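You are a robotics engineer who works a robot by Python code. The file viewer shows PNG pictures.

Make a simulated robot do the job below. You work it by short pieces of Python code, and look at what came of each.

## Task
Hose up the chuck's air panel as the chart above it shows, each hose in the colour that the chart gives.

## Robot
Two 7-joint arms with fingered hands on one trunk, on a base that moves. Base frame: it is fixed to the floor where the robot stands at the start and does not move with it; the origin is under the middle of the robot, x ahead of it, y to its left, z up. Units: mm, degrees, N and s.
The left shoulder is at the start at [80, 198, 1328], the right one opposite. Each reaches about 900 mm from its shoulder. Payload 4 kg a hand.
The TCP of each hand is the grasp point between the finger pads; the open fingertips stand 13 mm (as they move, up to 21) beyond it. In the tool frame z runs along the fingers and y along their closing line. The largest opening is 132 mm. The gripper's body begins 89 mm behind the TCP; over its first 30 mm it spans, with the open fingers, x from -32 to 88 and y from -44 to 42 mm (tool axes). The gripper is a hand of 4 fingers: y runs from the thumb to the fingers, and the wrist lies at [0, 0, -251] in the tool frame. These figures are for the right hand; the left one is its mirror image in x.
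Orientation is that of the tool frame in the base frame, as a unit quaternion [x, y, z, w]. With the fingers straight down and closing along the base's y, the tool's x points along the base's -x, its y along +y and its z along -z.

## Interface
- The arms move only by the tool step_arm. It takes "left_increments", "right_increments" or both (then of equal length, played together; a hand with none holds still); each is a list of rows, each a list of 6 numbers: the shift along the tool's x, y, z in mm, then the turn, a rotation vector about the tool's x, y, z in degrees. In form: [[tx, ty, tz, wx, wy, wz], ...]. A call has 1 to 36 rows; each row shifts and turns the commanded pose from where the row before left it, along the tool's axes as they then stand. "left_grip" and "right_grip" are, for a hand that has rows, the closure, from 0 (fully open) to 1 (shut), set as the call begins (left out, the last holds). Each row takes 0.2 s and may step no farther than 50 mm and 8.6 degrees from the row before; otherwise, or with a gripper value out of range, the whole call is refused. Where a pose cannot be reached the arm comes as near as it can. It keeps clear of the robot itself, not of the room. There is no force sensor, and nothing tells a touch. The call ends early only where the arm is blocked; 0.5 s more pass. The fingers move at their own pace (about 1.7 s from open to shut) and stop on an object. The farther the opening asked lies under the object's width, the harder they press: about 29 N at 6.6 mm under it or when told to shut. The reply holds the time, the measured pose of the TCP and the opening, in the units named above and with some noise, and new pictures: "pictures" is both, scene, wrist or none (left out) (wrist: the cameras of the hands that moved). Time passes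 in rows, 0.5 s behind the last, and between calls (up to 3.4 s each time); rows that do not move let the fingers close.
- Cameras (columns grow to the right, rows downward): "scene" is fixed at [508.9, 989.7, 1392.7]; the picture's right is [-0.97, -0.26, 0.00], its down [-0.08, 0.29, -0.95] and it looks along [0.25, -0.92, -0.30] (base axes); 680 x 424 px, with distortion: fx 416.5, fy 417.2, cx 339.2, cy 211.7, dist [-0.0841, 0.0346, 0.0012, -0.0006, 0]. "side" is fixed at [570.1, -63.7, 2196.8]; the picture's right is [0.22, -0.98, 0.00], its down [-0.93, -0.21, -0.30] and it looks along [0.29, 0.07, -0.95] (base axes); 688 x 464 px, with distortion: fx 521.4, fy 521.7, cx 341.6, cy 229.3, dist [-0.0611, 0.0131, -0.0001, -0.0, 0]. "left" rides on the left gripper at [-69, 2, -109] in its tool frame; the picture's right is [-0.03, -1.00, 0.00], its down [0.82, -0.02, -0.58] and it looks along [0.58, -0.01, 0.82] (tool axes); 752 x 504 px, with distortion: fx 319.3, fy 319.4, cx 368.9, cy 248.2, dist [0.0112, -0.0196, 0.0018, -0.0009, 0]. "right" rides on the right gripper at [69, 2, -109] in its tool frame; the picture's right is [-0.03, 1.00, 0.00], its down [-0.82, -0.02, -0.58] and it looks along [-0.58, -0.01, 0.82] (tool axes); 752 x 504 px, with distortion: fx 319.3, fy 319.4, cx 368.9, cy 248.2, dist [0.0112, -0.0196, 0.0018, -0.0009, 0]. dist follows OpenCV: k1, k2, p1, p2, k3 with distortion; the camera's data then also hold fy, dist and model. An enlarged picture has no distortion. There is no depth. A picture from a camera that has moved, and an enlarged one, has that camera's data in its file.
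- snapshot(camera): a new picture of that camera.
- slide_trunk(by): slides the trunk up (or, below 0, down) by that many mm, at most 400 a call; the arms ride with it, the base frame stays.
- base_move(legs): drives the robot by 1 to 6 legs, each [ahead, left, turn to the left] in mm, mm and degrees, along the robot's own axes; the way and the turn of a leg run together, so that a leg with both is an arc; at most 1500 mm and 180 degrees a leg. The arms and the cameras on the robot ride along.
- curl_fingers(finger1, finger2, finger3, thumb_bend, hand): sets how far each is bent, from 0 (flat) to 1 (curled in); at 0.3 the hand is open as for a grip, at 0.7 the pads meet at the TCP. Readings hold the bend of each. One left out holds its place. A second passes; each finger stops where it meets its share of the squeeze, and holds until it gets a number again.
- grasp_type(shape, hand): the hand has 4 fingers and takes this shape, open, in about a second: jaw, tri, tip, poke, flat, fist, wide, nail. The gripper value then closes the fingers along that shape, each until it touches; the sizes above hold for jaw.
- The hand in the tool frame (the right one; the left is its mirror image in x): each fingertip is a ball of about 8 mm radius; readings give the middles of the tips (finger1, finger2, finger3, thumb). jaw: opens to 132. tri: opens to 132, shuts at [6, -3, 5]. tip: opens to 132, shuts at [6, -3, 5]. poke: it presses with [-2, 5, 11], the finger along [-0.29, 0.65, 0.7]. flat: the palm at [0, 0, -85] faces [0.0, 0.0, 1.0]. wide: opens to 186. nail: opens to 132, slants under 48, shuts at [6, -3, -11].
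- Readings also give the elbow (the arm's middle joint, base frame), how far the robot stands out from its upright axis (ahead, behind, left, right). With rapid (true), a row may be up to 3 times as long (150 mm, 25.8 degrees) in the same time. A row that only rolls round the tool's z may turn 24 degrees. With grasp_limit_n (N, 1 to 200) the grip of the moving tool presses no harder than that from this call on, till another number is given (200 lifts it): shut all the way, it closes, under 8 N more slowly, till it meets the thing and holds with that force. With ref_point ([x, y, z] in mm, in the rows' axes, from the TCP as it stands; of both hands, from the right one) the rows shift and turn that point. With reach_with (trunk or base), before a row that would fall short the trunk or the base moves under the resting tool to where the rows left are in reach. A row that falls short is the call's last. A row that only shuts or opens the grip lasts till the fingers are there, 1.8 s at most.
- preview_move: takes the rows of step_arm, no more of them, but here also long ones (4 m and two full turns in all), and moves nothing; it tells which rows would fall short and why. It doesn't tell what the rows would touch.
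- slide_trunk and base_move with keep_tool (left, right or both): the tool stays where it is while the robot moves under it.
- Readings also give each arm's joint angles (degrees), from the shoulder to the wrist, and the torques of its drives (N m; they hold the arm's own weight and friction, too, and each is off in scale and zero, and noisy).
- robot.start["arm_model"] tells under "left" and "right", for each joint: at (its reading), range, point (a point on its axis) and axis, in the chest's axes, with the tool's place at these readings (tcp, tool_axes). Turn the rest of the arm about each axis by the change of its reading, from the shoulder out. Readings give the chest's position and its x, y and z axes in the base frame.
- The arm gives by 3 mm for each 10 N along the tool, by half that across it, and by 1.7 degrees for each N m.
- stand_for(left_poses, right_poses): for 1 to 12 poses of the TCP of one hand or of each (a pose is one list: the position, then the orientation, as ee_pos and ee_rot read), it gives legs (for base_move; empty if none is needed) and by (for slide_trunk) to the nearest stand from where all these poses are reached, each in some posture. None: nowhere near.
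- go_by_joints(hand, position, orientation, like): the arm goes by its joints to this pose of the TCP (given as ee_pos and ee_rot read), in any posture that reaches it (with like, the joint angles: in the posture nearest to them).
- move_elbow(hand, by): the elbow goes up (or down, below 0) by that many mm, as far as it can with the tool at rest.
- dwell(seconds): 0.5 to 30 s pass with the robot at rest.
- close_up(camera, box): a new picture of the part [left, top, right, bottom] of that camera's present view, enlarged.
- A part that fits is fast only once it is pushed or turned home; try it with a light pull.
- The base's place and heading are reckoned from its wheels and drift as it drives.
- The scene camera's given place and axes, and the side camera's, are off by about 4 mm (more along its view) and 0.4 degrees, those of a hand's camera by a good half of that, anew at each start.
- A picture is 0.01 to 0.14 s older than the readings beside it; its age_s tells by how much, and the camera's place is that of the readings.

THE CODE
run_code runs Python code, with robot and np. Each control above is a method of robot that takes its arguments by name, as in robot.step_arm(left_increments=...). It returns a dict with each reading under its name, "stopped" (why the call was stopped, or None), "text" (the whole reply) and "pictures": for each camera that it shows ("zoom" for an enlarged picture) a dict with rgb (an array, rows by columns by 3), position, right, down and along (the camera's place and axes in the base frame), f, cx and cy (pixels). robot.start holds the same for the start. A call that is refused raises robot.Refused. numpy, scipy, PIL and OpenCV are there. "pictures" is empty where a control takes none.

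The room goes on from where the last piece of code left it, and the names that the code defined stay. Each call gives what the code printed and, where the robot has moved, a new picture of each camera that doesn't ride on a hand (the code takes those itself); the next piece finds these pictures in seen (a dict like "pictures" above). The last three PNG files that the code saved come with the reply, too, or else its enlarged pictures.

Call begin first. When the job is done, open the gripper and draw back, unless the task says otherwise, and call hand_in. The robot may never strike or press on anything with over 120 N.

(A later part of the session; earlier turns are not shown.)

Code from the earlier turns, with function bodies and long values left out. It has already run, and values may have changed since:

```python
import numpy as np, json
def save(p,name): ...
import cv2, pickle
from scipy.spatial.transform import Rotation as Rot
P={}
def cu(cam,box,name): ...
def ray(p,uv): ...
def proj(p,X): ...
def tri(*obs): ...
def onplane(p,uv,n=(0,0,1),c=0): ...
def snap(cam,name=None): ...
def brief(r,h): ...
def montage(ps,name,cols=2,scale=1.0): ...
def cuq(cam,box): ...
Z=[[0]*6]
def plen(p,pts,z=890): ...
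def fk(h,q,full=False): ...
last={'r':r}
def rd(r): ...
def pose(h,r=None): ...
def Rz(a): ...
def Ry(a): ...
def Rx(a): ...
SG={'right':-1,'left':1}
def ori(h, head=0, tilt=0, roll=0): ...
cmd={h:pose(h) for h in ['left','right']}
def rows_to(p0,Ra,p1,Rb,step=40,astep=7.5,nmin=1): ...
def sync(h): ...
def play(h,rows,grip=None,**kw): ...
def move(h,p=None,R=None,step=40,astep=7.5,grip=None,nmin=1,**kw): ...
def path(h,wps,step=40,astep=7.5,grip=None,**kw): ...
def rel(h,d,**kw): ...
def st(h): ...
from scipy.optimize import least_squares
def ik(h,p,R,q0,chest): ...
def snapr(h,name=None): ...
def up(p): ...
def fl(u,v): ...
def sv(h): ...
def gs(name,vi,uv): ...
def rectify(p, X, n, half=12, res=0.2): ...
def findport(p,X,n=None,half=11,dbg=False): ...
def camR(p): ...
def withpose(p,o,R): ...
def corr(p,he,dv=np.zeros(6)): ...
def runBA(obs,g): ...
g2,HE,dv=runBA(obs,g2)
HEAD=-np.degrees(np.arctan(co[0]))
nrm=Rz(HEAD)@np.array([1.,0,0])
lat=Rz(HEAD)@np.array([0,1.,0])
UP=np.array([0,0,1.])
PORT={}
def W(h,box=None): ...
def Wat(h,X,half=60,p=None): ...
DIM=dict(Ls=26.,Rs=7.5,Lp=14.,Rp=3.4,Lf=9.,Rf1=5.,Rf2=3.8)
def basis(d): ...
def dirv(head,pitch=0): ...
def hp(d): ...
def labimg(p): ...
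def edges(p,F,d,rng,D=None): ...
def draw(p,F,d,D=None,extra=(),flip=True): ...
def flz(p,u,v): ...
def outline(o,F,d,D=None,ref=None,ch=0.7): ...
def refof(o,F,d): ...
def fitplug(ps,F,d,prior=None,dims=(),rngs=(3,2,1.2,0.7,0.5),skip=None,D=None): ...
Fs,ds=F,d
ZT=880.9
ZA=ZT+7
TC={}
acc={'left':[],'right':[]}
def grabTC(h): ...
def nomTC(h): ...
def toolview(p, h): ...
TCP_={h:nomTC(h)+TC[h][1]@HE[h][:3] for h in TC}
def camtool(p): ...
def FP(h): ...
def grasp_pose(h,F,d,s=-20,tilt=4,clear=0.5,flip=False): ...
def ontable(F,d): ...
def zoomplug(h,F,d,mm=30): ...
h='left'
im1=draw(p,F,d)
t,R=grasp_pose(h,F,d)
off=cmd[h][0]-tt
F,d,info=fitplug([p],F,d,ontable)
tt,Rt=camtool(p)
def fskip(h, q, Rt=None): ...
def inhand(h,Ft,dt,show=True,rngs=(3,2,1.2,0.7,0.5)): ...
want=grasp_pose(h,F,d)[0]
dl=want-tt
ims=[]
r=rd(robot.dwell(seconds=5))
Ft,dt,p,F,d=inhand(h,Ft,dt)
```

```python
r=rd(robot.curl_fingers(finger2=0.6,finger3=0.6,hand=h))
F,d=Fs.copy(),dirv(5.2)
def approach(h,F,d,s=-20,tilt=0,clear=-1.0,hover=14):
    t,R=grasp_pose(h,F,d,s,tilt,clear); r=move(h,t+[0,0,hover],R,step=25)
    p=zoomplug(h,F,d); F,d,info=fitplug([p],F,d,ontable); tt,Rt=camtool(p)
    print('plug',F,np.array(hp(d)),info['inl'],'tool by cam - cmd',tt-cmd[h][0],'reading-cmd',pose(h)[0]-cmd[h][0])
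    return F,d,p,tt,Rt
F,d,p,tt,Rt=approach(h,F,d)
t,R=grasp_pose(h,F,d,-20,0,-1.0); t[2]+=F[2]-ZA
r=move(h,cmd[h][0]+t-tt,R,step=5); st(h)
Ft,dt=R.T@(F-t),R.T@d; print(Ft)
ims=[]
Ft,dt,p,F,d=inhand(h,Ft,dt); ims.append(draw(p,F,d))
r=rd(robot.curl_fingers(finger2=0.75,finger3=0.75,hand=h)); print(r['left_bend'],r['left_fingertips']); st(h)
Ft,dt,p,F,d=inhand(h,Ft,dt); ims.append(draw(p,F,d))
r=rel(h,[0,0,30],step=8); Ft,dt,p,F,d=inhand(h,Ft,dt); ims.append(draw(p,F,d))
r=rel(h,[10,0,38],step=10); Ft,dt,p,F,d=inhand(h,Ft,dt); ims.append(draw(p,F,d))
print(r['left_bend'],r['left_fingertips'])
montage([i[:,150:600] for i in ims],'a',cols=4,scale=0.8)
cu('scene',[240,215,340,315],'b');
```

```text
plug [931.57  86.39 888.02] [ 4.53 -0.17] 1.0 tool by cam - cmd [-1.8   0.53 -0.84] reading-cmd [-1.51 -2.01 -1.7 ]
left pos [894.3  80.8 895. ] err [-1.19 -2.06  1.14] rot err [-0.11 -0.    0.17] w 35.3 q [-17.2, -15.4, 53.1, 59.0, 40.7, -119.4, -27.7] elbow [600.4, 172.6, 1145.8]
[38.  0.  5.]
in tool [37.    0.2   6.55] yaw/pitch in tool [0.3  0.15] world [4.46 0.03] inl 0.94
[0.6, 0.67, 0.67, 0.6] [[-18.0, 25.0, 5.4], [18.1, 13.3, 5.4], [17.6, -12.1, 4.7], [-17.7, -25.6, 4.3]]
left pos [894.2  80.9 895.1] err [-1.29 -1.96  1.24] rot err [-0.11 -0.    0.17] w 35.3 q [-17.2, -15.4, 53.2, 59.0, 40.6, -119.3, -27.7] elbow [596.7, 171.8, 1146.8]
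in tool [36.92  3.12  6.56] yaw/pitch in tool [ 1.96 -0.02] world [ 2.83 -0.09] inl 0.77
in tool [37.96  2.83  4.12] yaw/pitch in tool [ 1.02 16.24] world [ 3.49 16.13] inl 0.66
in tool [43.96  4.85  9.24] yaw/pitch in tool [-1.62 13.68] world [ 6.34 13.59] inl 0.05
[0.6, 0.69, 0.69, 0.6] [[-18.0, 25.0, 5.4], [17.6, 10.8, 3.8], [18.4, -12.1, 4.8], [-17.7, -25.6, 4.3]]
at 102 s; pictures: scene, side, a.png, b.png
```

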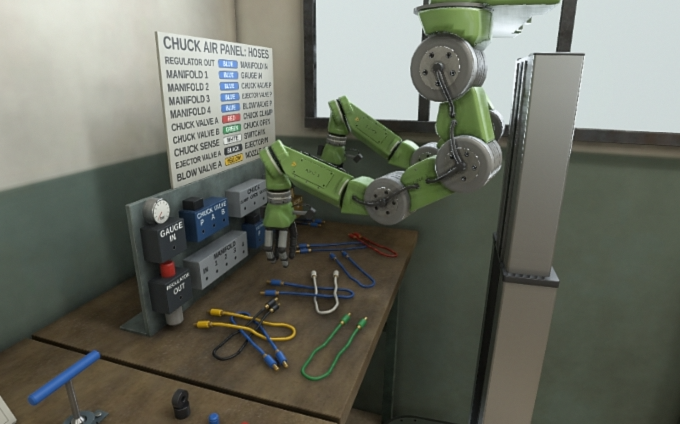

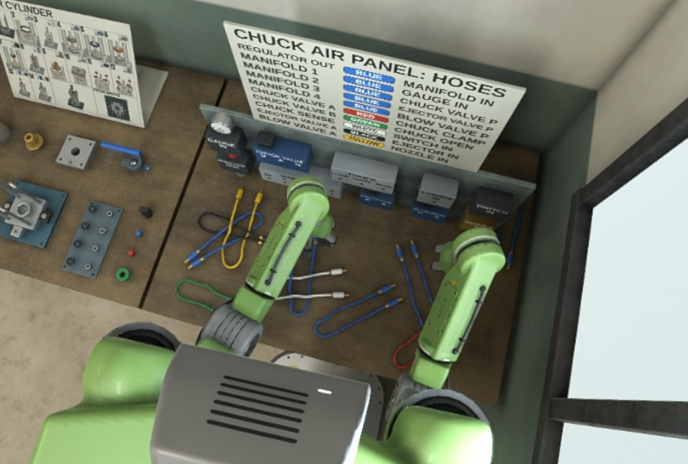

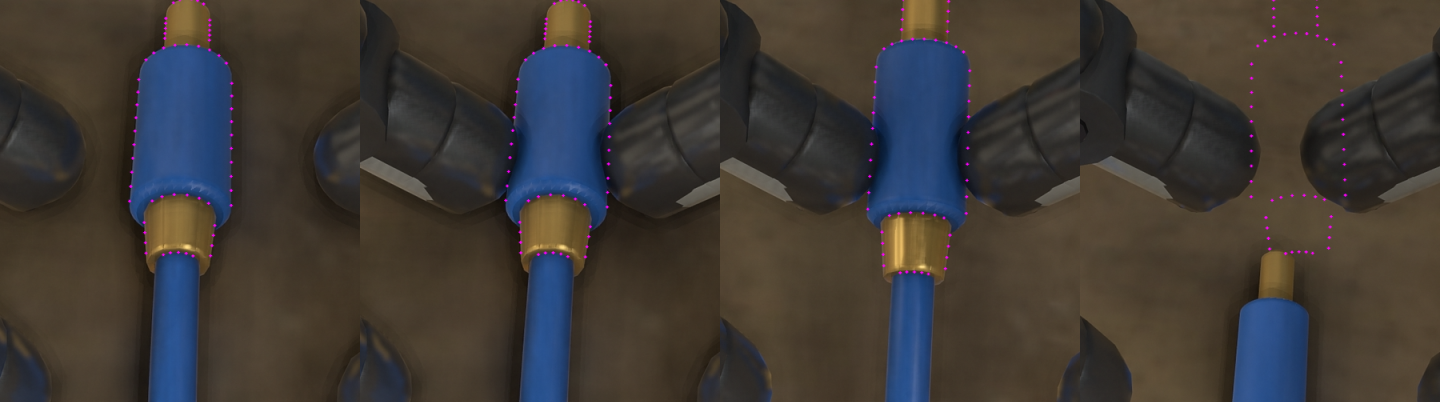

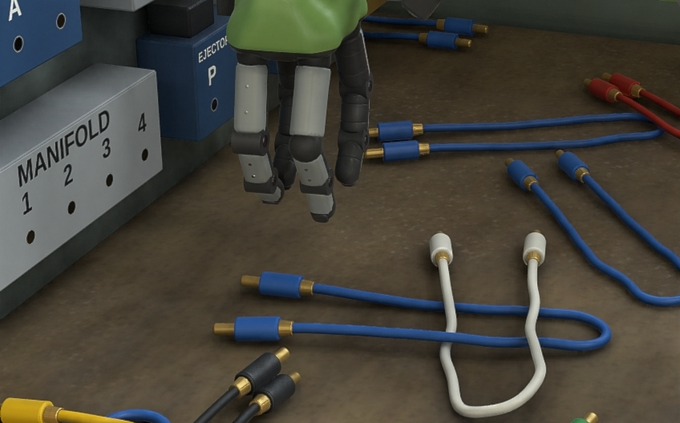

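```python
r=rd(robot.step_arm(left_increments=Z*3,left_grip=0.76))
def topview(p,C,half=60,res=0.5,z=None):
    # top view, x up, y to the left
    s=np.arange(-half,half+1e-6,res); U,V=np.meshgrid(s,s); z=ZA if z is None else z
    Wp=np.c_[C[0]-V.ravel(),C[1]-U.ravel(),np.full(U.size,z)]
    uv=proj(p,Wp).astype(np.float32); ok=((Wp-p['position'])@p['along']>10)
    uv[~ok]=-100
    return cv2.remap(p['rgb'],uv[:,0].reshape(U.shape),uv[:,1].reshape(U.shape),cv2.INTER_LINEAR),s
def colmask(im,col):
    hsv=cv2.cvtColor(im,cv2.COLOR_RGB2HSV).astype(np.float32); H,S,V=hsv[...,0]*2,hsv[...,1]/255,hsv[...,2]/255
    m=np.median(V[V>0]) if (V>0).any() else 1
    if col=='blue': return ((H>195)&(H<235)&(S>0.45)&(V>0.2))
    if col=='red': return (((H<14)|(H>345))&(S>0.55)&(V>0.2))
    if col=='green': return ((H>115)&(H<165)&(S>0.45)&(V>0.15))
    if col=='yellow': return ((H>41)&(H<60)&(S>0.72)&(V>0.4))
    if col=='white': return ((S<0.22)&(V>1.45*m))
    if col=='black': return ((S<0.25)&(V<0.95*m)&(V>0))
    if col=='brass': return ((H>28)&(H<55)&(S>0.5)&(V>1.2*m))
def findplug(p,col,C,head=None,hr=180,half=35,z=None):
    res=0.5; im,s=topview(p,C,half+36,res,z); M=colmask(im,col).astype(np.float32); B=colmask(im,'brass').astype(np.float32)
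    k=70; yy,xx=np.mgrid[-k:k+1,-k:k+1]*res; X=-yy; Y=-xx; best=None; h0=0 if head is None else head
    for hd in np.arange(h0-hr,h0+hr+0.1,4):
        c,sn=np.cos(np.radians(hd)),np.sin(np.radians(hd)); a=X*c+Y*sn; b=-X*sn+Y*c
        ins=(abs(a)<12)&(abs(b)<6.5); side=(abs(a)<12)&(abs(b)>8.5)&(abs(b)<11); pin=(a>17)&(a<25)&(abs(b)<3); fer=(a<-15)&(a>-20)&(abs(b)<3.5); hose=(a<-24)&(a>-34)&(abs(b)<2.5); bey=(a>29)&(a<35)&(abs(b)<3)
        K1=ins/ins.sum()-0.6*side/side.sum()+0.3*hose/hose.sum()-0.2*bey/bey.sum()-(0.3*pin/pin.sum()+0.2*fer/fer.sum() if col!='yellow' else 0); K2=0.4*pin/pin.sum()+0.2*fer/fer.sum()
        sc=cv2.filter2D(M,-1,K1.astype(np.float32),borderType=cv2.BORDER_CONSTANT)+cv2.filter2D(B,-1,K2.astype(np.float32),borderType=cv2.BORDER_CONSTANT)
        rr=np.hypot(*np.meshgrid(s,s)); sc=sc-0.1*rr/half-10*(rr>half)
        i,j=np.unravel_index(sc.argmax(),sc.shape)
        if best is None or sc[i,j]>best[0]: best=(sc[i,j],np.array([C[0]-s[i],C[1]-s[j],ZA if z is None else z]),hd)
    sc,c,hd=best; d=dirv(hd); return c+13*d,d,sc
p=W(h); F,d,sc=findplug(p,'blue',[922,86],0,40,20); print(F,hp(d),sc)
F,d,p,tt,Rt=approach(h,F,d,s=-18)
t,R=grasp_pose(h,F,d,-18,0,-1.0); t[2]+=F[2]-ZA
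r=move(h,cmd[h][0]+t-tt,R,step=5); st(h)
Ft,dt=R.T@(F-t),R.T@d
ims=[]
def big(h): return up(W(h,[369-157,248-130,369+157,248+80]))
r=rd(robot.step_arm(left_increments=Z*5,left_grip=1.0)); print(r['left_width'],r['left_bend'],r['left_fingertips']); st(h)
Ft,dt,p,F,d=inhand(h,Ft,dt); ims.append(big(h))
r=rel(h,[0,0,15],step=5); Ft,dt,p,F,d=inhand(h,Ft,dt); ims.append(big(h)); print(r['left_width'],r['left_bend'],r['left_fingertips'])
r=rel(h,[-5,0,20],step=5); Ft,dt,p,F,d=inhand(h,Ft,dt); ims.append(big(h)); print(r['left_width'],r['left_bend'],r['left_fingertips'])
r=rd(robot.dwell(seconds=5)); Ft,dt,p,F,d=inhand(h,Ft,dt); ims.append(big(h))
montage([i[:,150:600] for i in ims],'a',cols=4,scale=0.8)
cu('scene',[240,225,340,325],'b');
```

```text
[938.97  84.41 887.9 ] (np.float64(4.0), np.float64(0.0)) 1.7841283173572364
plug [935.47  84.93 887.43] [ 2.66 -0.27] 1.0 tool by cam - cmd [-2.15  1.49 -1.52] reading-cmd [-1.56 -1.7  -0.7 ]
left pos [900.7  80.7 894.1] err [-0.95 -1.07  0.15] rot err [ 0.12 -0.11  0.09] w 32.3 q [-17.2, -13.9, 52.4, 58.8, 40.7, -119.8, -29.4] elbow [606.8, 171.8, 1144.4]
0.0 [0.69, 0.69, 0.69, 0.7] [[-17.1, 9.8, 6.5], [18.0, 11.3, 4.2], [17.6, -9.6, 3.5], [-18.3, -6.9, 5.7]]
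left pos [901.8  81.1 895.3] err [ 0.15 -0.67  1.35] rot err [ 0.12 -0.11 -0.14] w 0.0 q [-17.2, -13.8, 52.5, 58.6, 40.9, -120.1, -29.5] elbow [606.6, 168.8, 1142.9]
in tool [35.11  2.4   7.15] yaw/pitch in tool [-2.23 -0.14] world [ 4.85 -0.13] inl 0.75
in tool [35.94  2.27  8.88] yaw/pitch in tool [-2.07  0.08] world [4.75 0.18] inl 0.73
0.0 [0.69, 0.69, 0.69, 0.7] [[-17.1, 9.8, 6.5], [18.0, 11.3, 4.2], [18.7, -11.0, 4.1], [-17.4, -6.9, 6.5]]
in tool [36.53  2.33 10.72] yaw/pitch in tool [-2.22 -1.09] world [ 4.84 -0.96] inl 0.72
0.0 [0.68, 0.68, 0.68, 0.7] [[-18.4, 10.9, 5.8], [17.7, 10.5, 5.5], [17.2, -11.7, 4.3], [-18.0, -6.6, 6.7]]
in tool [36.66  2.38 11.44] yaw/pitch in tool [-2.47 -1.77] world [ 5.07 -1.68] inl 0.77
at 115 s; pictures: scene, side, a.png, b.png
```

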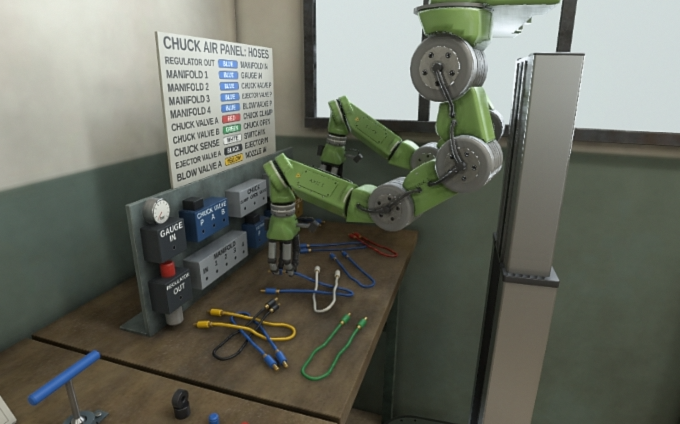

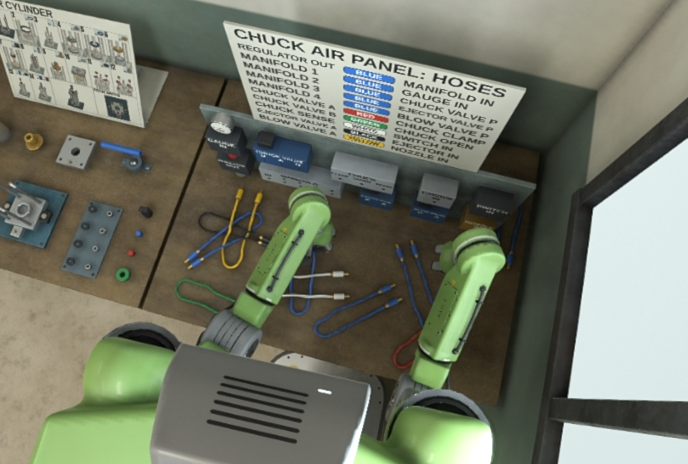

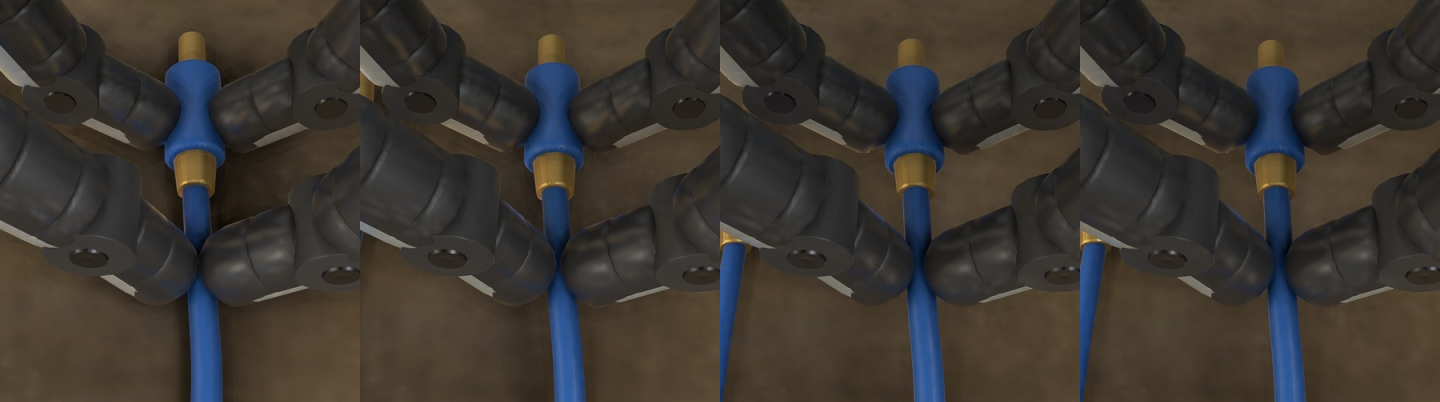

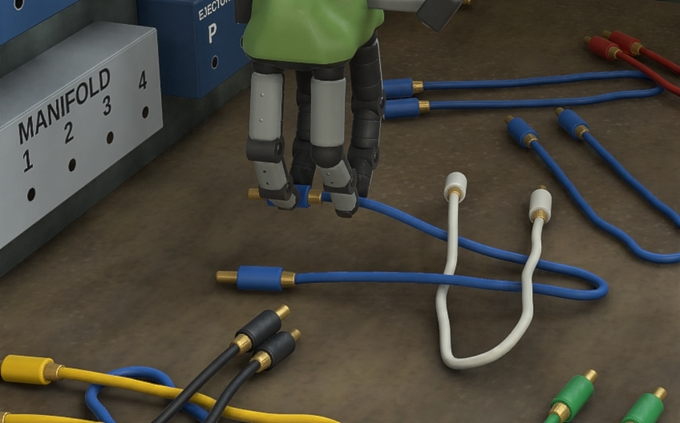

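```python
import time
for i in range(2):
    r=rd(robot.dwell(seconds=8)); Ft,dt,p,F,d=inhand(h,Ft,dt); print(r['left_fingertips'])
ims=[draw(p,F,d)]
r=rel(h,[0,0,-30],step=8); r=rd(robot.step_arm(left_increments=Z*3,left_grip=0.76)); r=rel(h,[0,0,50])
r=rd(robot.grasp_type(shape='nail',hand=h))
for g_ in [0.7,0.8,0.9,1.0]:
    r=rd(robot.step_arm(left_increments=Z*5,left_grip=g_)); print(g_,r['left_width'],r['left_bend'],r['left_fingertips'])
    if g_ in (0.8,1.0): ims.append(big(h))
r=rd(robot.step_arm(left_increments=Z*5,left_grip=0.8))
r=move(h,R=ori(h,-60,0)); u,v=proj(seen['scene'],cmd[h][0]); ims.append(cuq('scene',[u-57,v-45,u+57,v+26]))
montage(ims,'a')
```

```text
in tool [36.58  2.38 11.37] yaw/pitch in tool [-2.47 -1.82] world [ 5.08 -1.73] inl 0.77
[[-18.4, 10.9, 5.8], [18.3, 12.3, 5.5], [17.2, -11.7, 4.3], [-18.0, -6.6, 6.7]]
in tool [36.57  2.38 11.35] yaw/pitch in tool [-2.46 -1.83] world [ 5.06 -1.73] inl 0.77
[[-18.4, 10.9, 5.8], [18.3, 12.3, 5.5], [17.2, -11.7, 4.3], [-18.0, -6.6, 6.7]]
0.7 39.9 [0.62, 0.62, 0.62, 0.47] [[-18.2, 27.9, -11.1], [17.6, 27.9, -11.4], [18.4, -27.6, -10.9], [-18.4, -27.2, -10.9]]
0.8 25.7 [0.67, 0.67, 0.67, 0.51] [[-17.8, 20.7, -10.9], [17.6, 21.2, -11.2], [17.5, -21.2, -11.7], [-17.6, -22.0, -11.3]]
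0.9 12.3 [0.72, 0.72, 0.72, 0.56] [[-18.4, 14.1, -10.9], [17.6, 14.7, -11.1], [17.0, -14.1, -11.0], [-17.4, -14.9, -10.8]]
1.0 0.0 [0.76, 0.77, 0.76, 0.86] [[-17.8, 4.9, -12.3], [17.8, 5.4, -12.3], [18.3, -5.9, -12.5], [-17.6, -4.2, -11.7]]
at 148 s; pictures: scene, side, a.png
```

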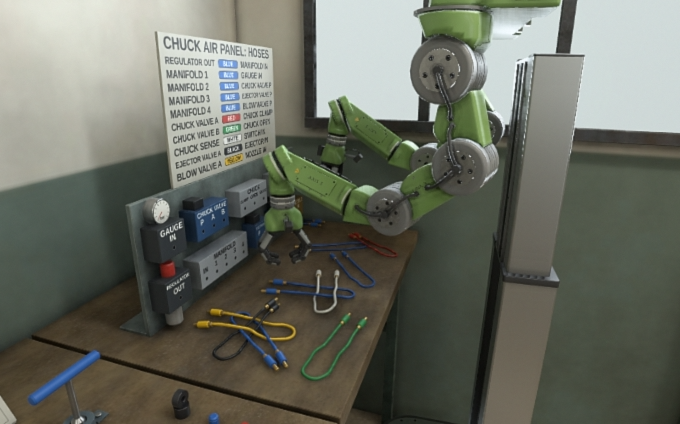

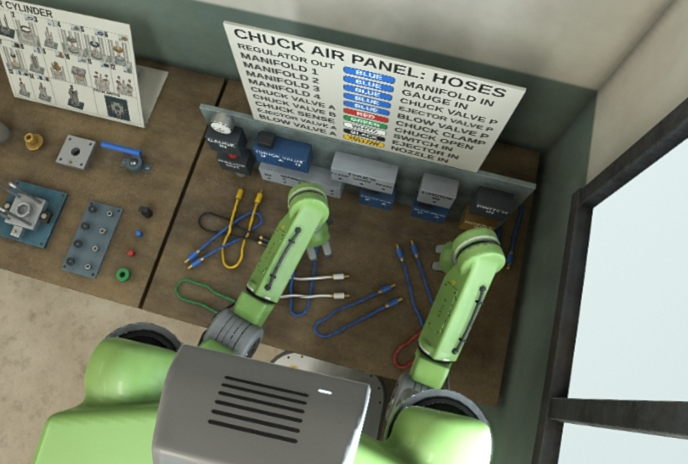

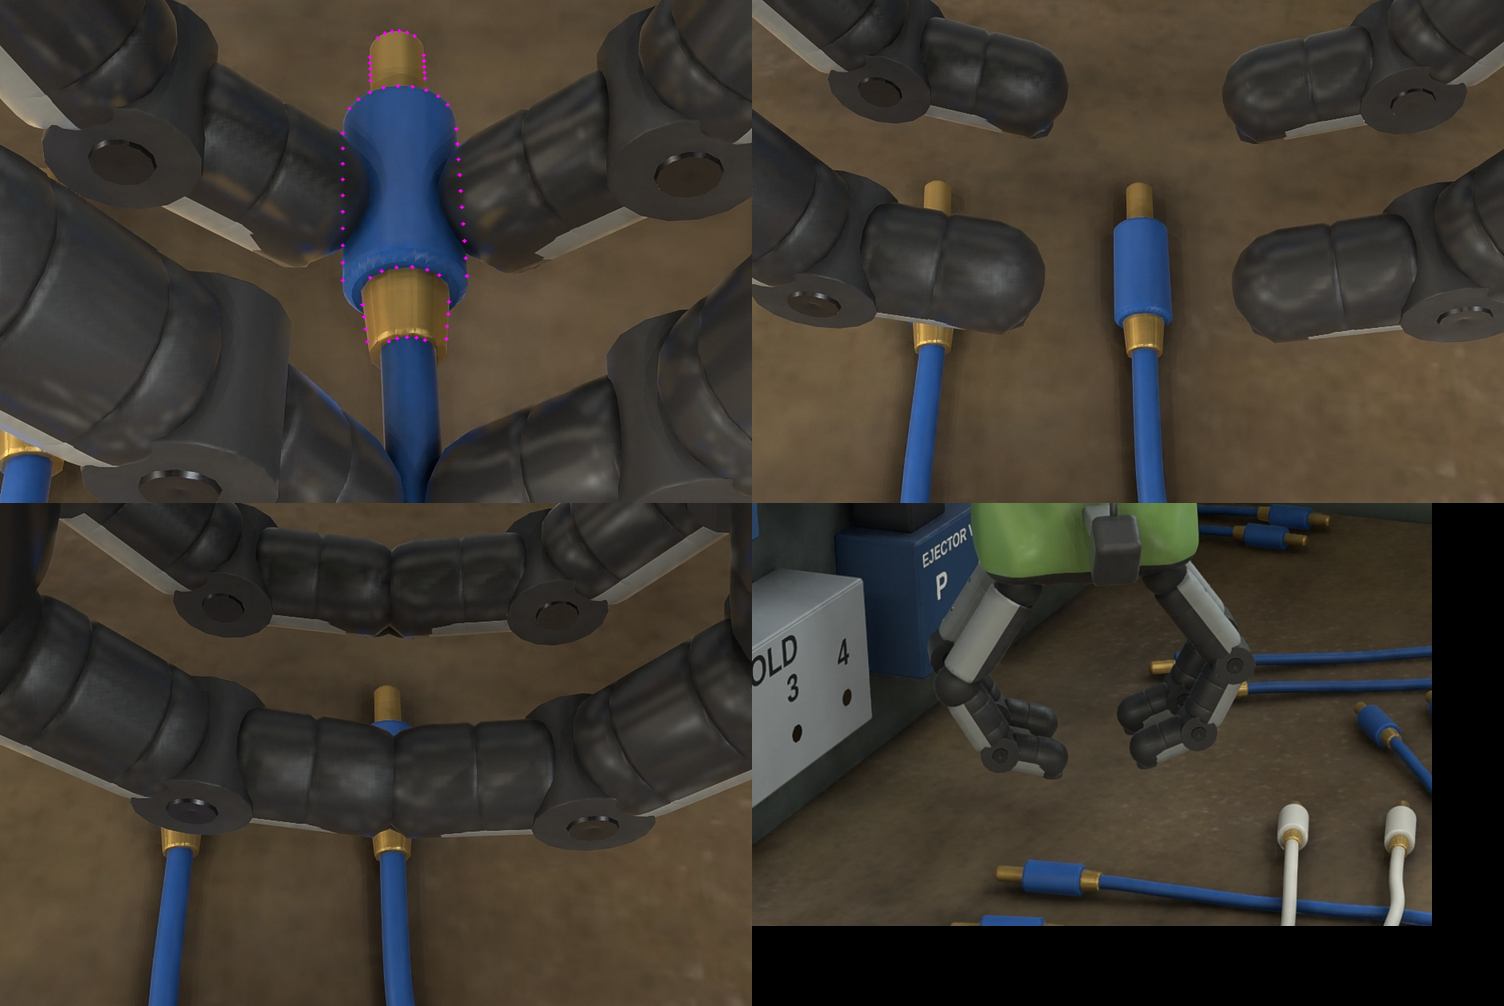

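```python
r=rd(robot.grasp_type(shape='jaw',hand=h)) if False else None
r=move(h,[880,150,1010],ori(h,0,0)); r=rd(robot.grasp_type(shape='jaw',hand=h)); r=rd(robot.step_arm(left_increments=Z*6,left_grip=0.85))
r=move('right',[880,-30,1075],ori('right',90,25)); st('right'); st('left')
p=W('right'); tl,Rl=pose('left')
q=Wat('right',tl+[0,0,70],130)
im=q['rgb'].copy()
for x in [18,32,35,40,46,50]:
    for z in [-90,-100,-110,-120,-130,-140]:
        u=proj(q,tl+Rl@np.array([x,6.5,z])); cv2.circle(im,(int(u[0]),int(u[1])),1,(255,0,255),-1)
montage([up(p),im[::-1,::-1]],'a')
```

```text
right pos [ 879.3  -30.3 1074.7] err [-0.7 -0.3 -0.3] rot err [0.42 0.03 0.25] w 20.1 q [-9.2, -27.8, 80.4, 65.2, 149.6, 144.4, -36.9] elbow [591.2, -184.7, 1192.4]
left pos [ 878.8  148.7 1009.5] err [-1.2 -1.3 -0.5] rot err [-0.23  0.   -0.11] w 19.9 q [-7.9, -30.9, 80.4, 60.9, 56.2, -142.7, -26.4] elbow [582.6, 188.0, 1191.3]
at 157 s; pictures: scene, side, a.png
```

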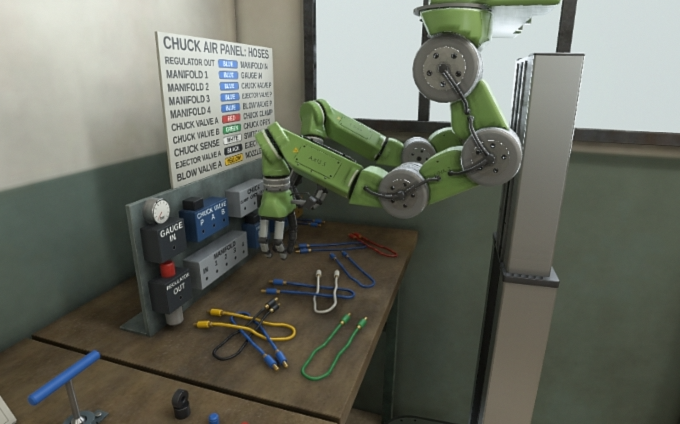

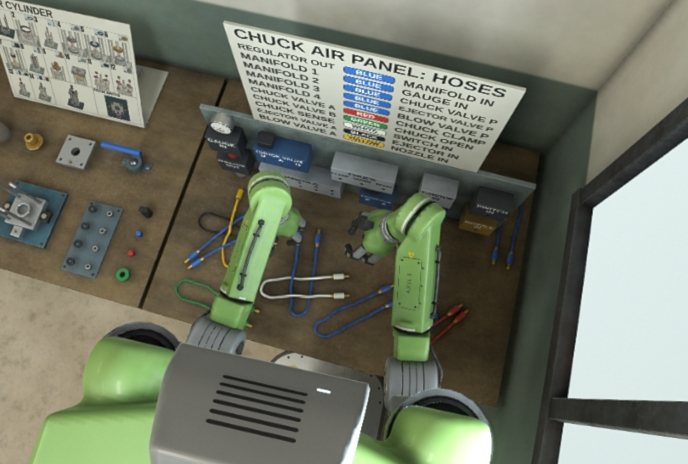

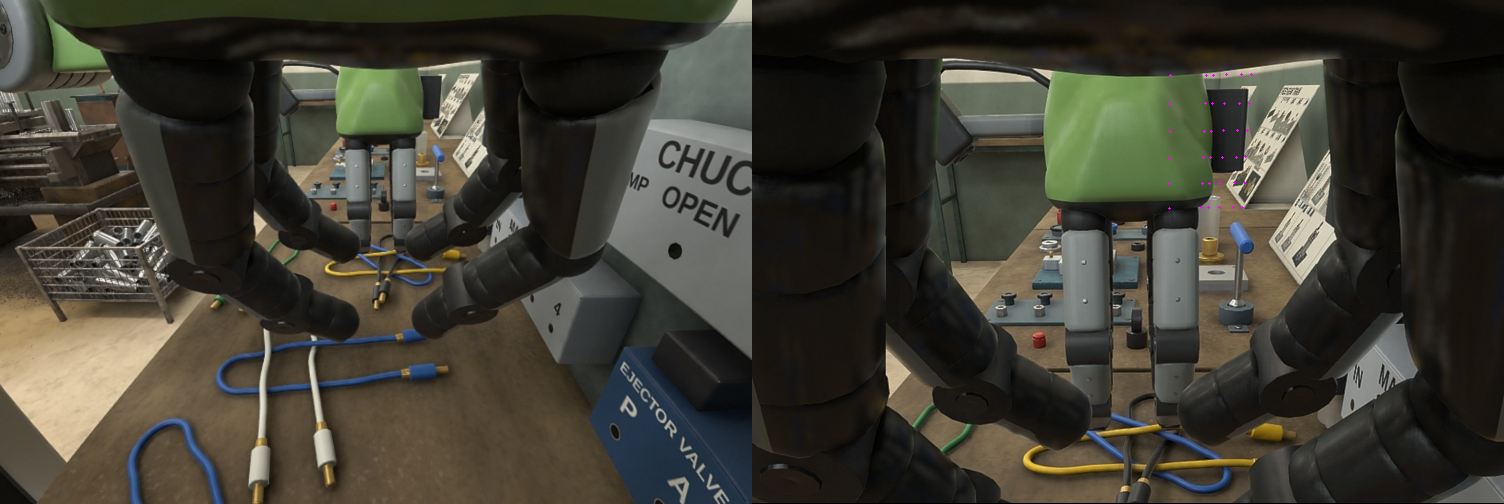

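```python
r=move('right',[880,-280,1060],ori('right',0,5),grip=0.3); st('right')
r=move('left',[880,330,1060],ori('left',0,0),grip=0.3); st('left')
a=cuq('side',[250,240,365,330]); 
b=W('left',[230,0,600,250]); c=W('right',[80,30,450,280])
r=move('right',[900,-380,1060],ori('right',0,5)); d_=W('right')
montage([a,up(b),up(c),up(d_)],'a')
```

```text
right pos [ 880.2 -281.  1057.6] err [ 0.2 -1.  -2.4] rot err [0.11 0.07 0.  ] w 90.9 q [13.9, -30.9, 80.4, 69.6, 118.1, 151.7, 13.7] elbow [581.6, -212.7, 1193.2]
left pos [ 877.5  327.3 1058.7] err [-2.5 -2.7 -1.3] rot err [-0.23  0.   -0.11] w 89.9 q [19.7, -26.3, 86.4, 54.8, 64.7, -153.3, -45.5] elbow [602.6, 229.3, 1214.6]
at 164 s; pictures: scene, side, a.png
```

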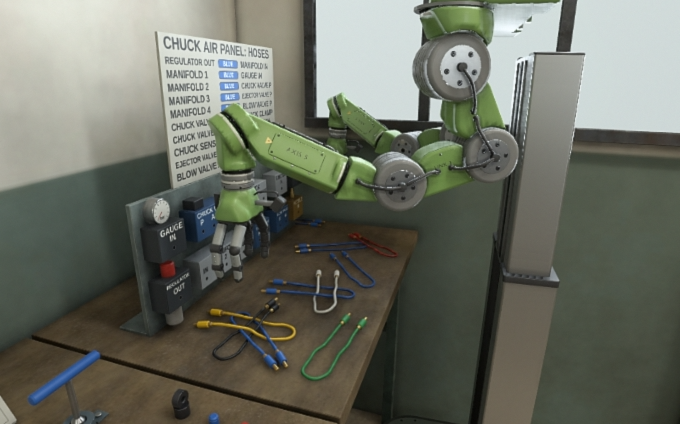

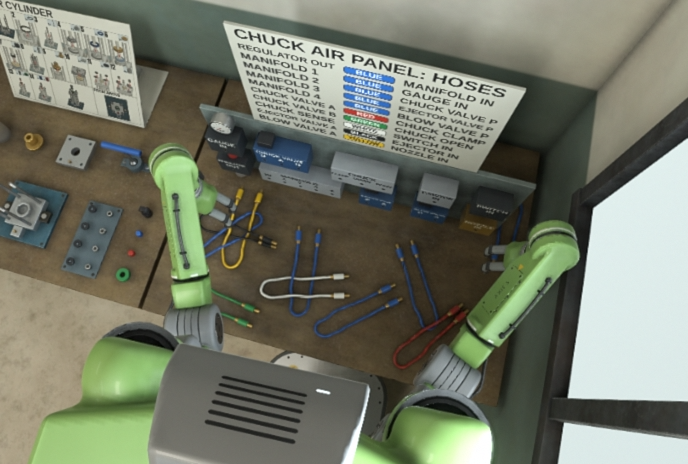

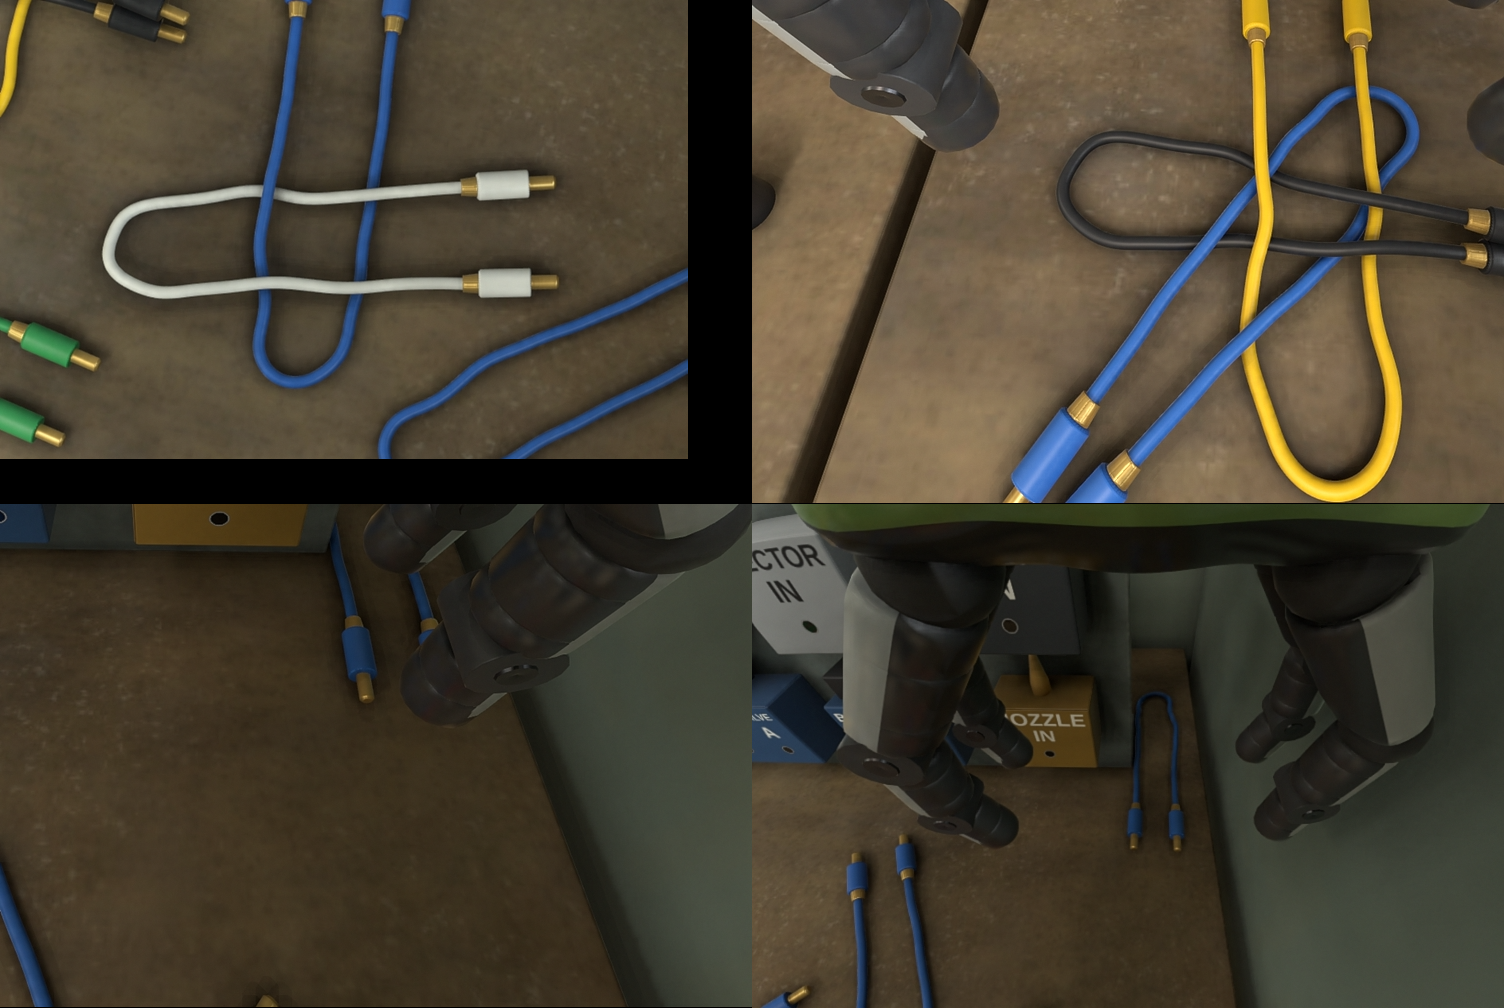

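```python
for uv in [(254,2),(272,140),(290,280)]: print('wall',onplane(P['a2'],uv,c=0))
def fit_tool(h,p,Ft,dt,rngs=(3,2,1.2,0.7,0.5)):
    tt,Rt=camtool(p); F,d,info=fitplug([p],tt+Rt@Ft,Rt@dt,skip=fskip(h,None),rngs=rngs)
    return Rt.T@(F-tt),Rt.T@d,F,d,info['inl']
HB=[369-110,248-100,369+110,248+47]
def handpic(h): return W(h,[369-110,248-47,369+110,248+100])
IH={}
def inhand(h,show=True,rngs=(3,2,1.2,0.7,0.5),p=None):
    p=p or handpic(h); Ft,dt=IH[h]; best=None
    Ft,dt,F,d,inl=fit_tool(h,p,Ft,dt,rngs); IH[h]=(Ft,dt)
    if show: print(' in tool',Ft*[SG[h],1,1],'yaw,pitch',np.degrees([np.arcsin(dt[1]),-np.arcsin(dt[2])]),'inl',inl)
    return p,F,d,inl
def grip(h,g,n=3,**kw): return rd(robot.step_arm(**{h+'_increments':Z*n,h+'_grip':float(g)},**kw))
def hover(h,col,C,head,z=70,hr=40,half=30,g=0.78):
    R=ori(h,head,0); t=np.array([C[0],C[1],ZA+z])-R@FP(h)-15*dirv(head)
    p0=cmd[h][0]; zz=max(p0[2],t[2])
    r=path(h,[(np.r_[p0[:2],zz],None),(np.r_[t[:2],zz],R),(t,R)],grip=g)
    p=W(h); F,d,sc=findplug(p,col,C,head,hr,half); print('found',F,round(hp(d)[0]),'score',round(sc,2))
    return F,d,p
def pick(h,F,d,s=-20,lift=60,back=0):
    F,d,p,tt,Rt=approach(h,F,d,s=s,hover=16)
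    t,R=grasp_pose(h,F,d,s,0,-1.0); t[2]+=F[2]-ZA
    im0=draw(p,F,d)
    r=path(h,[(cmd[h][0]+np.r_[(t-tt)[:2],-2],R),(cmd[h][0]+t-tt,R,6)])
    IH[h]=(R.T@(F-t)+[0,0,2],R.T@d)
    r=grip(h,1.0,5); inhand(h)
    r=path(h,[(cmd[h][0]+[0,0,15],None,5),(cmd[h][0]+[0,0,lift]-back*d,None,10)])
    IH[h]=(IH[h][0]+[0,0,2],IH[h][1]); r=rd(robot.dwell(seconds=2)); p,F,d,inl=inhand(h); print(r[h+'_fingertips'])
    return [im0,draw(p,F,d)]
h='right'
F,d,p=hover(h,'blue',[955,-186],15)
ims=pick(h,F,d,lift=50); montage(ims,'a',scale=0.8)
```

```text
wall [ 240.87 -434.98    0.  ]
wall [ 613.9  -459.87    0.  ]
wall [1236.09 -503.63    0.  ]
found [ 954.58 -166.6   887.9 ] 27 score 1.77
plug [ 953.63 -166.66  887.45] [27.55 -0.2 ] 1.0 tool by cam - cmd [-0.75 -0.65 -1.35] reading-cmd [-1.82  0.15 -0.7 ]
 in tool [37.73  0.    6.51] yaw,pitch [-1.27  0.4 ] inl 0.78
 in tool [39.15  0.04  8.15] yaw,pitch [-0.99  0.94] inl 0.73
[[17.6, 7.3, 6.2], [-17.9, 10.7, 5.0], [-18.2, -11.1, 3.8], [18.6, -7.5, 5.0]]
at 177 s; pictures: scene, side, a.png
```

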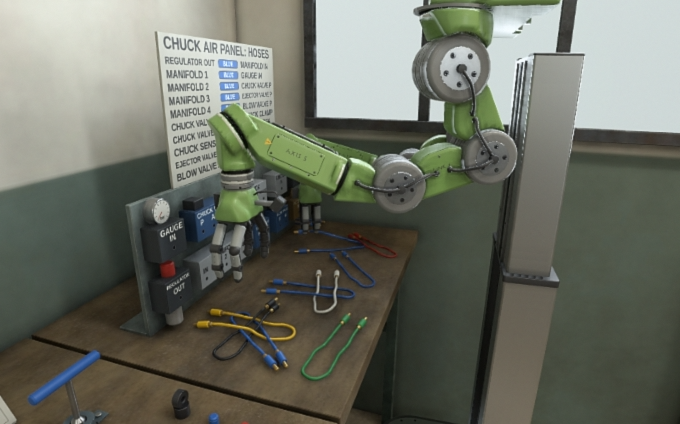

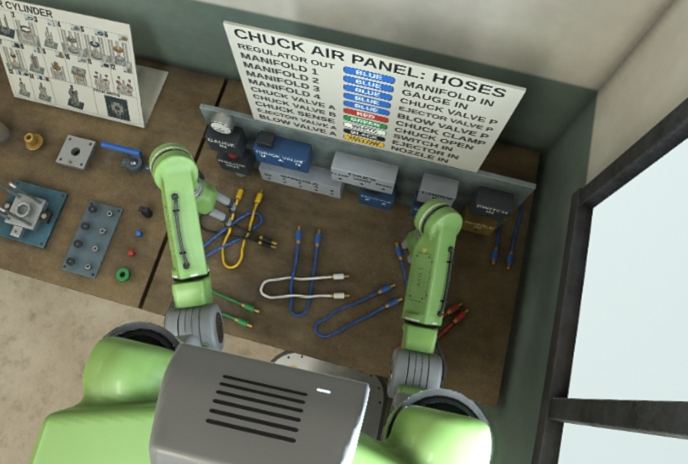

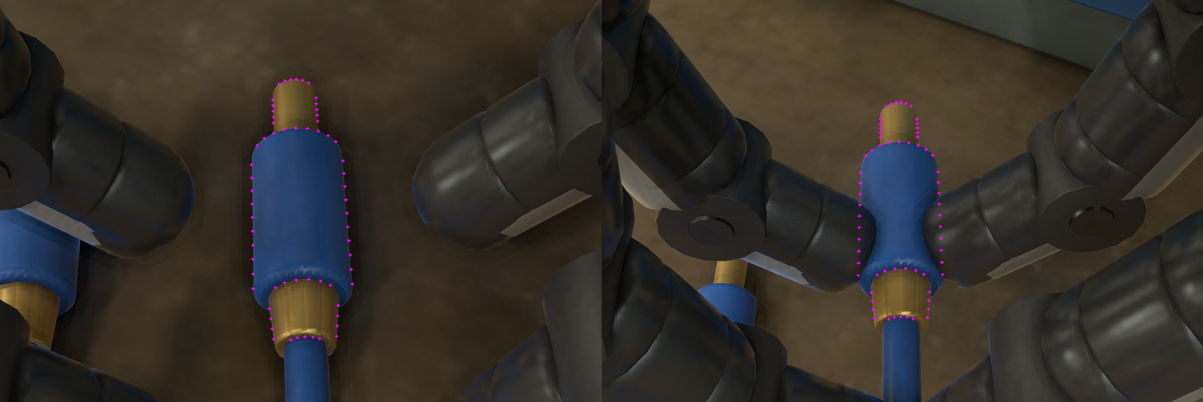

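```python
LP=DIM['Lp']
def aligned(h,extra=0):
    Ft,dt=IH[h]
    yaw=np.degrees(np.arcsin(dt[1])); pit=-np.degrees(np.arcsin(dt[2]))
    def f(x): return (ori(h,x[0],x[1])@dt-nrm)
    x=least_squares(f,[HEAD,0]).x
    return ori(h,x[0],x[1]+extra),x
def portfit(p,X0,F=None,d=None):
    # centre of the hole on the face plane, from the part of its rim that the plug does not hide
    X=X0.copy(); L=labimg(p)[...,0]; from scipy.ndimage import gaussian_filter1d as gf
    a=np.radians(np.arange(0,360,7.5)); E=np.cos(a)[:,None]*lat+np.sin(a)[:,None]*UP; rr=np.arange(1.0,6.5,0.05); rad=3.75
    def vis(Y):
        if F is None: return np.ones(len(Y),bool)
        ok=np.ones(len(Y),bool); V=Y-p['position']; V/=np.linalg.norm(V,axis=1)[:,None]
        for s,r_ in [(s,3.5) for s in np.arange(1,LP+.1,0.6)]+[(s,7.0) for s in np.arange(-20,0.1,1.0)]:
            c=F+s*d; t=((c-p['position'])@d)/(V@d); ok&=np.linalg.norm(p['position']+t[:,None]*V-c,axis=1)>r_+0.7
        return ok
    def sample(Y): 
        uv=proj(p,Y.reshape(-1,3)).reshape(Y.shape[0],Y.shape[1],2).astype(np.float32); return cv2.remap(L,uv[...,0],uv[...,1],cv2.INTER_LINEAR,borderMode=cv2.BORDER_REPLICATE)
    offs=np.array([(u,v) for u in np.arange(-4,4.01,0.25) for v in np.arange(-4,4.01,0.25)]); C=X+offs[:,:1]*lat+offs[:,1:]*UP
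    Yo=C[:,None]+4.25*E; Yi=C[:,None]+3.2*E; w=vis((C[:,None]+3.75*E).reshape(-1,3)).reshape(len(C),-1)
    sc=(np.tanh((sample(Yo)-sample(Yi))/6)*w).sum(1)/(w.sum(1)+6); X=C[sc.argmax()]
    for rng in (0.6,0.45):
        G=gf(sample(X+rr[None,:,None]*E[:,None]),2.5,axis=1,order=1); G=G*(abs(rr-rad)<rng); k=G.argmax(1); rk=rr[k]; w=vis(X+rad*E)&(G.max(1)>0.35*np.median(G.max(1)[vis(X+rad*E)]))
        A=np.c_[np.cos(a),np.sin(a),np.ones(len(a))][w]; b=(rk-RH)[w]
        s=least_squares(lambda x:np.r_[(A@x-b)/0.12,x[2]/0.05],np.zeros(3),loss='soft_l1').x
        X=X+s[0]*lat+s[1]*UP
    return X,int(w.sum()),round(float(sc.max()),2),round(float(RH+s[2]),2)
RH=3.75
def look(h,port,show=True,rngs=(2,1.2,0.7,0.5)):
    p,F,d,inl=inhand(h,show,rngs); X,n,sc,rad=portfit(p,PORT[port],F,d)
    tip=F+LP*d; e=X-tip; tt,Rt=camtool(p); dd=(pose(h)[0]-tt)
    out=dict(p=p,F=F,d=d,X=X,gap=e@nrm,el=e@lat,ez=e[2],n=n,sc=sc,inl=inl,dread=dd@nrm,dcmd=(cmd[h][0]-tt)@nrm)
    if show: print(' gap %.2f lat %.2f up %.2f | yaw %.1f pitch %.1f | rim n %d sc %.2f r %.2f | port seen-known'%(out['gap'],out['el'],out['ez'],hp(d)[0]-HEAD,hp(d)[1],n,sc,rad),(X-PORT[port])@lat,round((X-PORT[port])[2],2),'read-cam %.2f cmd-cam %.2f'%(out['dread'],out['dcmd']))
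    return out
def drawl(o):
    a=np.radians(np.arange(0,360,20)); im=o['p']['rgb'].copy()
    for q in proj(o['p'],o['X']+RH*(np.cos(a)[:,None]*lat+np.sin(a)[:,None]*UP)): cv2.circle(im,(int(round(q[0]*4)),int(round(q[1]*4))),4,(0,255,0),-1,cv2.LINE_AA,2)
    p=dict(o['p']); p['rgb']=im; return draw(p,o['F'],o['d'])[:,176:576]
def standoff(h,port,gap):
    R,x=aligned(h); Ft,dt=IH[h]; return PORT[port]-(LP+gap)*nrm-R@Ft,R
port='BVP'
t,R=standoff(h,port,25); r=move(h,t,R,step=15,astep=5); inhand(h)
t,R=standoff(h,port,11); r=move(h,t,R,step=5); r=rd(robot.dwell(seconds=0.5)); st(h)
o=look(h,port); ims=[drawl(o)]
r=rel(h,o['el']*lat+o['ez']*UP+(o['gap']-7)*nrm,nmin=2); r=rd(robot.dwell(seconds=0.5)); o=look(h,port); ims.append(drawl(o))
r=rel(h,o['el']*lat+o['ez']*UP+(o['gap']-4)*nrm,nmin=2); r=rd(robot.dwell(seconds=0.5)); o=look(h,port); ims.append(drawl(o))
montage(ims,'a',cols=3)
u,v=proj(seen['scene'],PORT[port]); save(cuq('scene',[u-57,v-35,u+57,v+35]),'b.png')
```

```text
in tool [38.82  0.03  7.92] yaw,pitch [-1.13  0.67] inl 0.75
right pos [ 948.3 -162.   963.7] err [-0.86 -0.79 -0.52] rot err [-0.01 -0.1   0.1 ] w 0.8 q [-4.4, -7.5, 56.0, 57.1, 129.9, 134.6, 46.0] elbow [647.2, -186.8, 1169.4]
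 in tool [38.96  0.03  8.08] yaw,pitch [-1.07  0.8 ] inl 0.75
 gap 11.48 lat 1.93 up 0.84 | yaw 0.1 pitch 0.3 | rim n 48 sc 0.89 r 3.95 | port seen-known 0.4662845181394843 0.22 read-cam -0.18 cmd-cam 0.64
 in tool [39.11  0.04  8.18] yaw,pitch [-0.98  1.07] inl 0.73
 gap 6.42 lat -0.57 up 0.70 | yaw 0.2 pitch 0.5 | rim n 40 sc 0.87 r 3.94 | port seen-known 0.012555622987254092 0.93 read-cam -0.35 cmd-cam 0.20
 in tool [38.97  0.03  8.23] yaw,pitch [-0.9   0.78] inl 0.75
 gap 4.43 lat -0.44 up -0.66 | yaw 0.3 pitch 0.3 | rim n 30 sc 0.83 r 3.98 | port seen-known 0.9099968724654635 -0.17 read-cam 0.39 cmd-cam 0.50
at 183 s; pictures: scene, side, a.png, b.png
```

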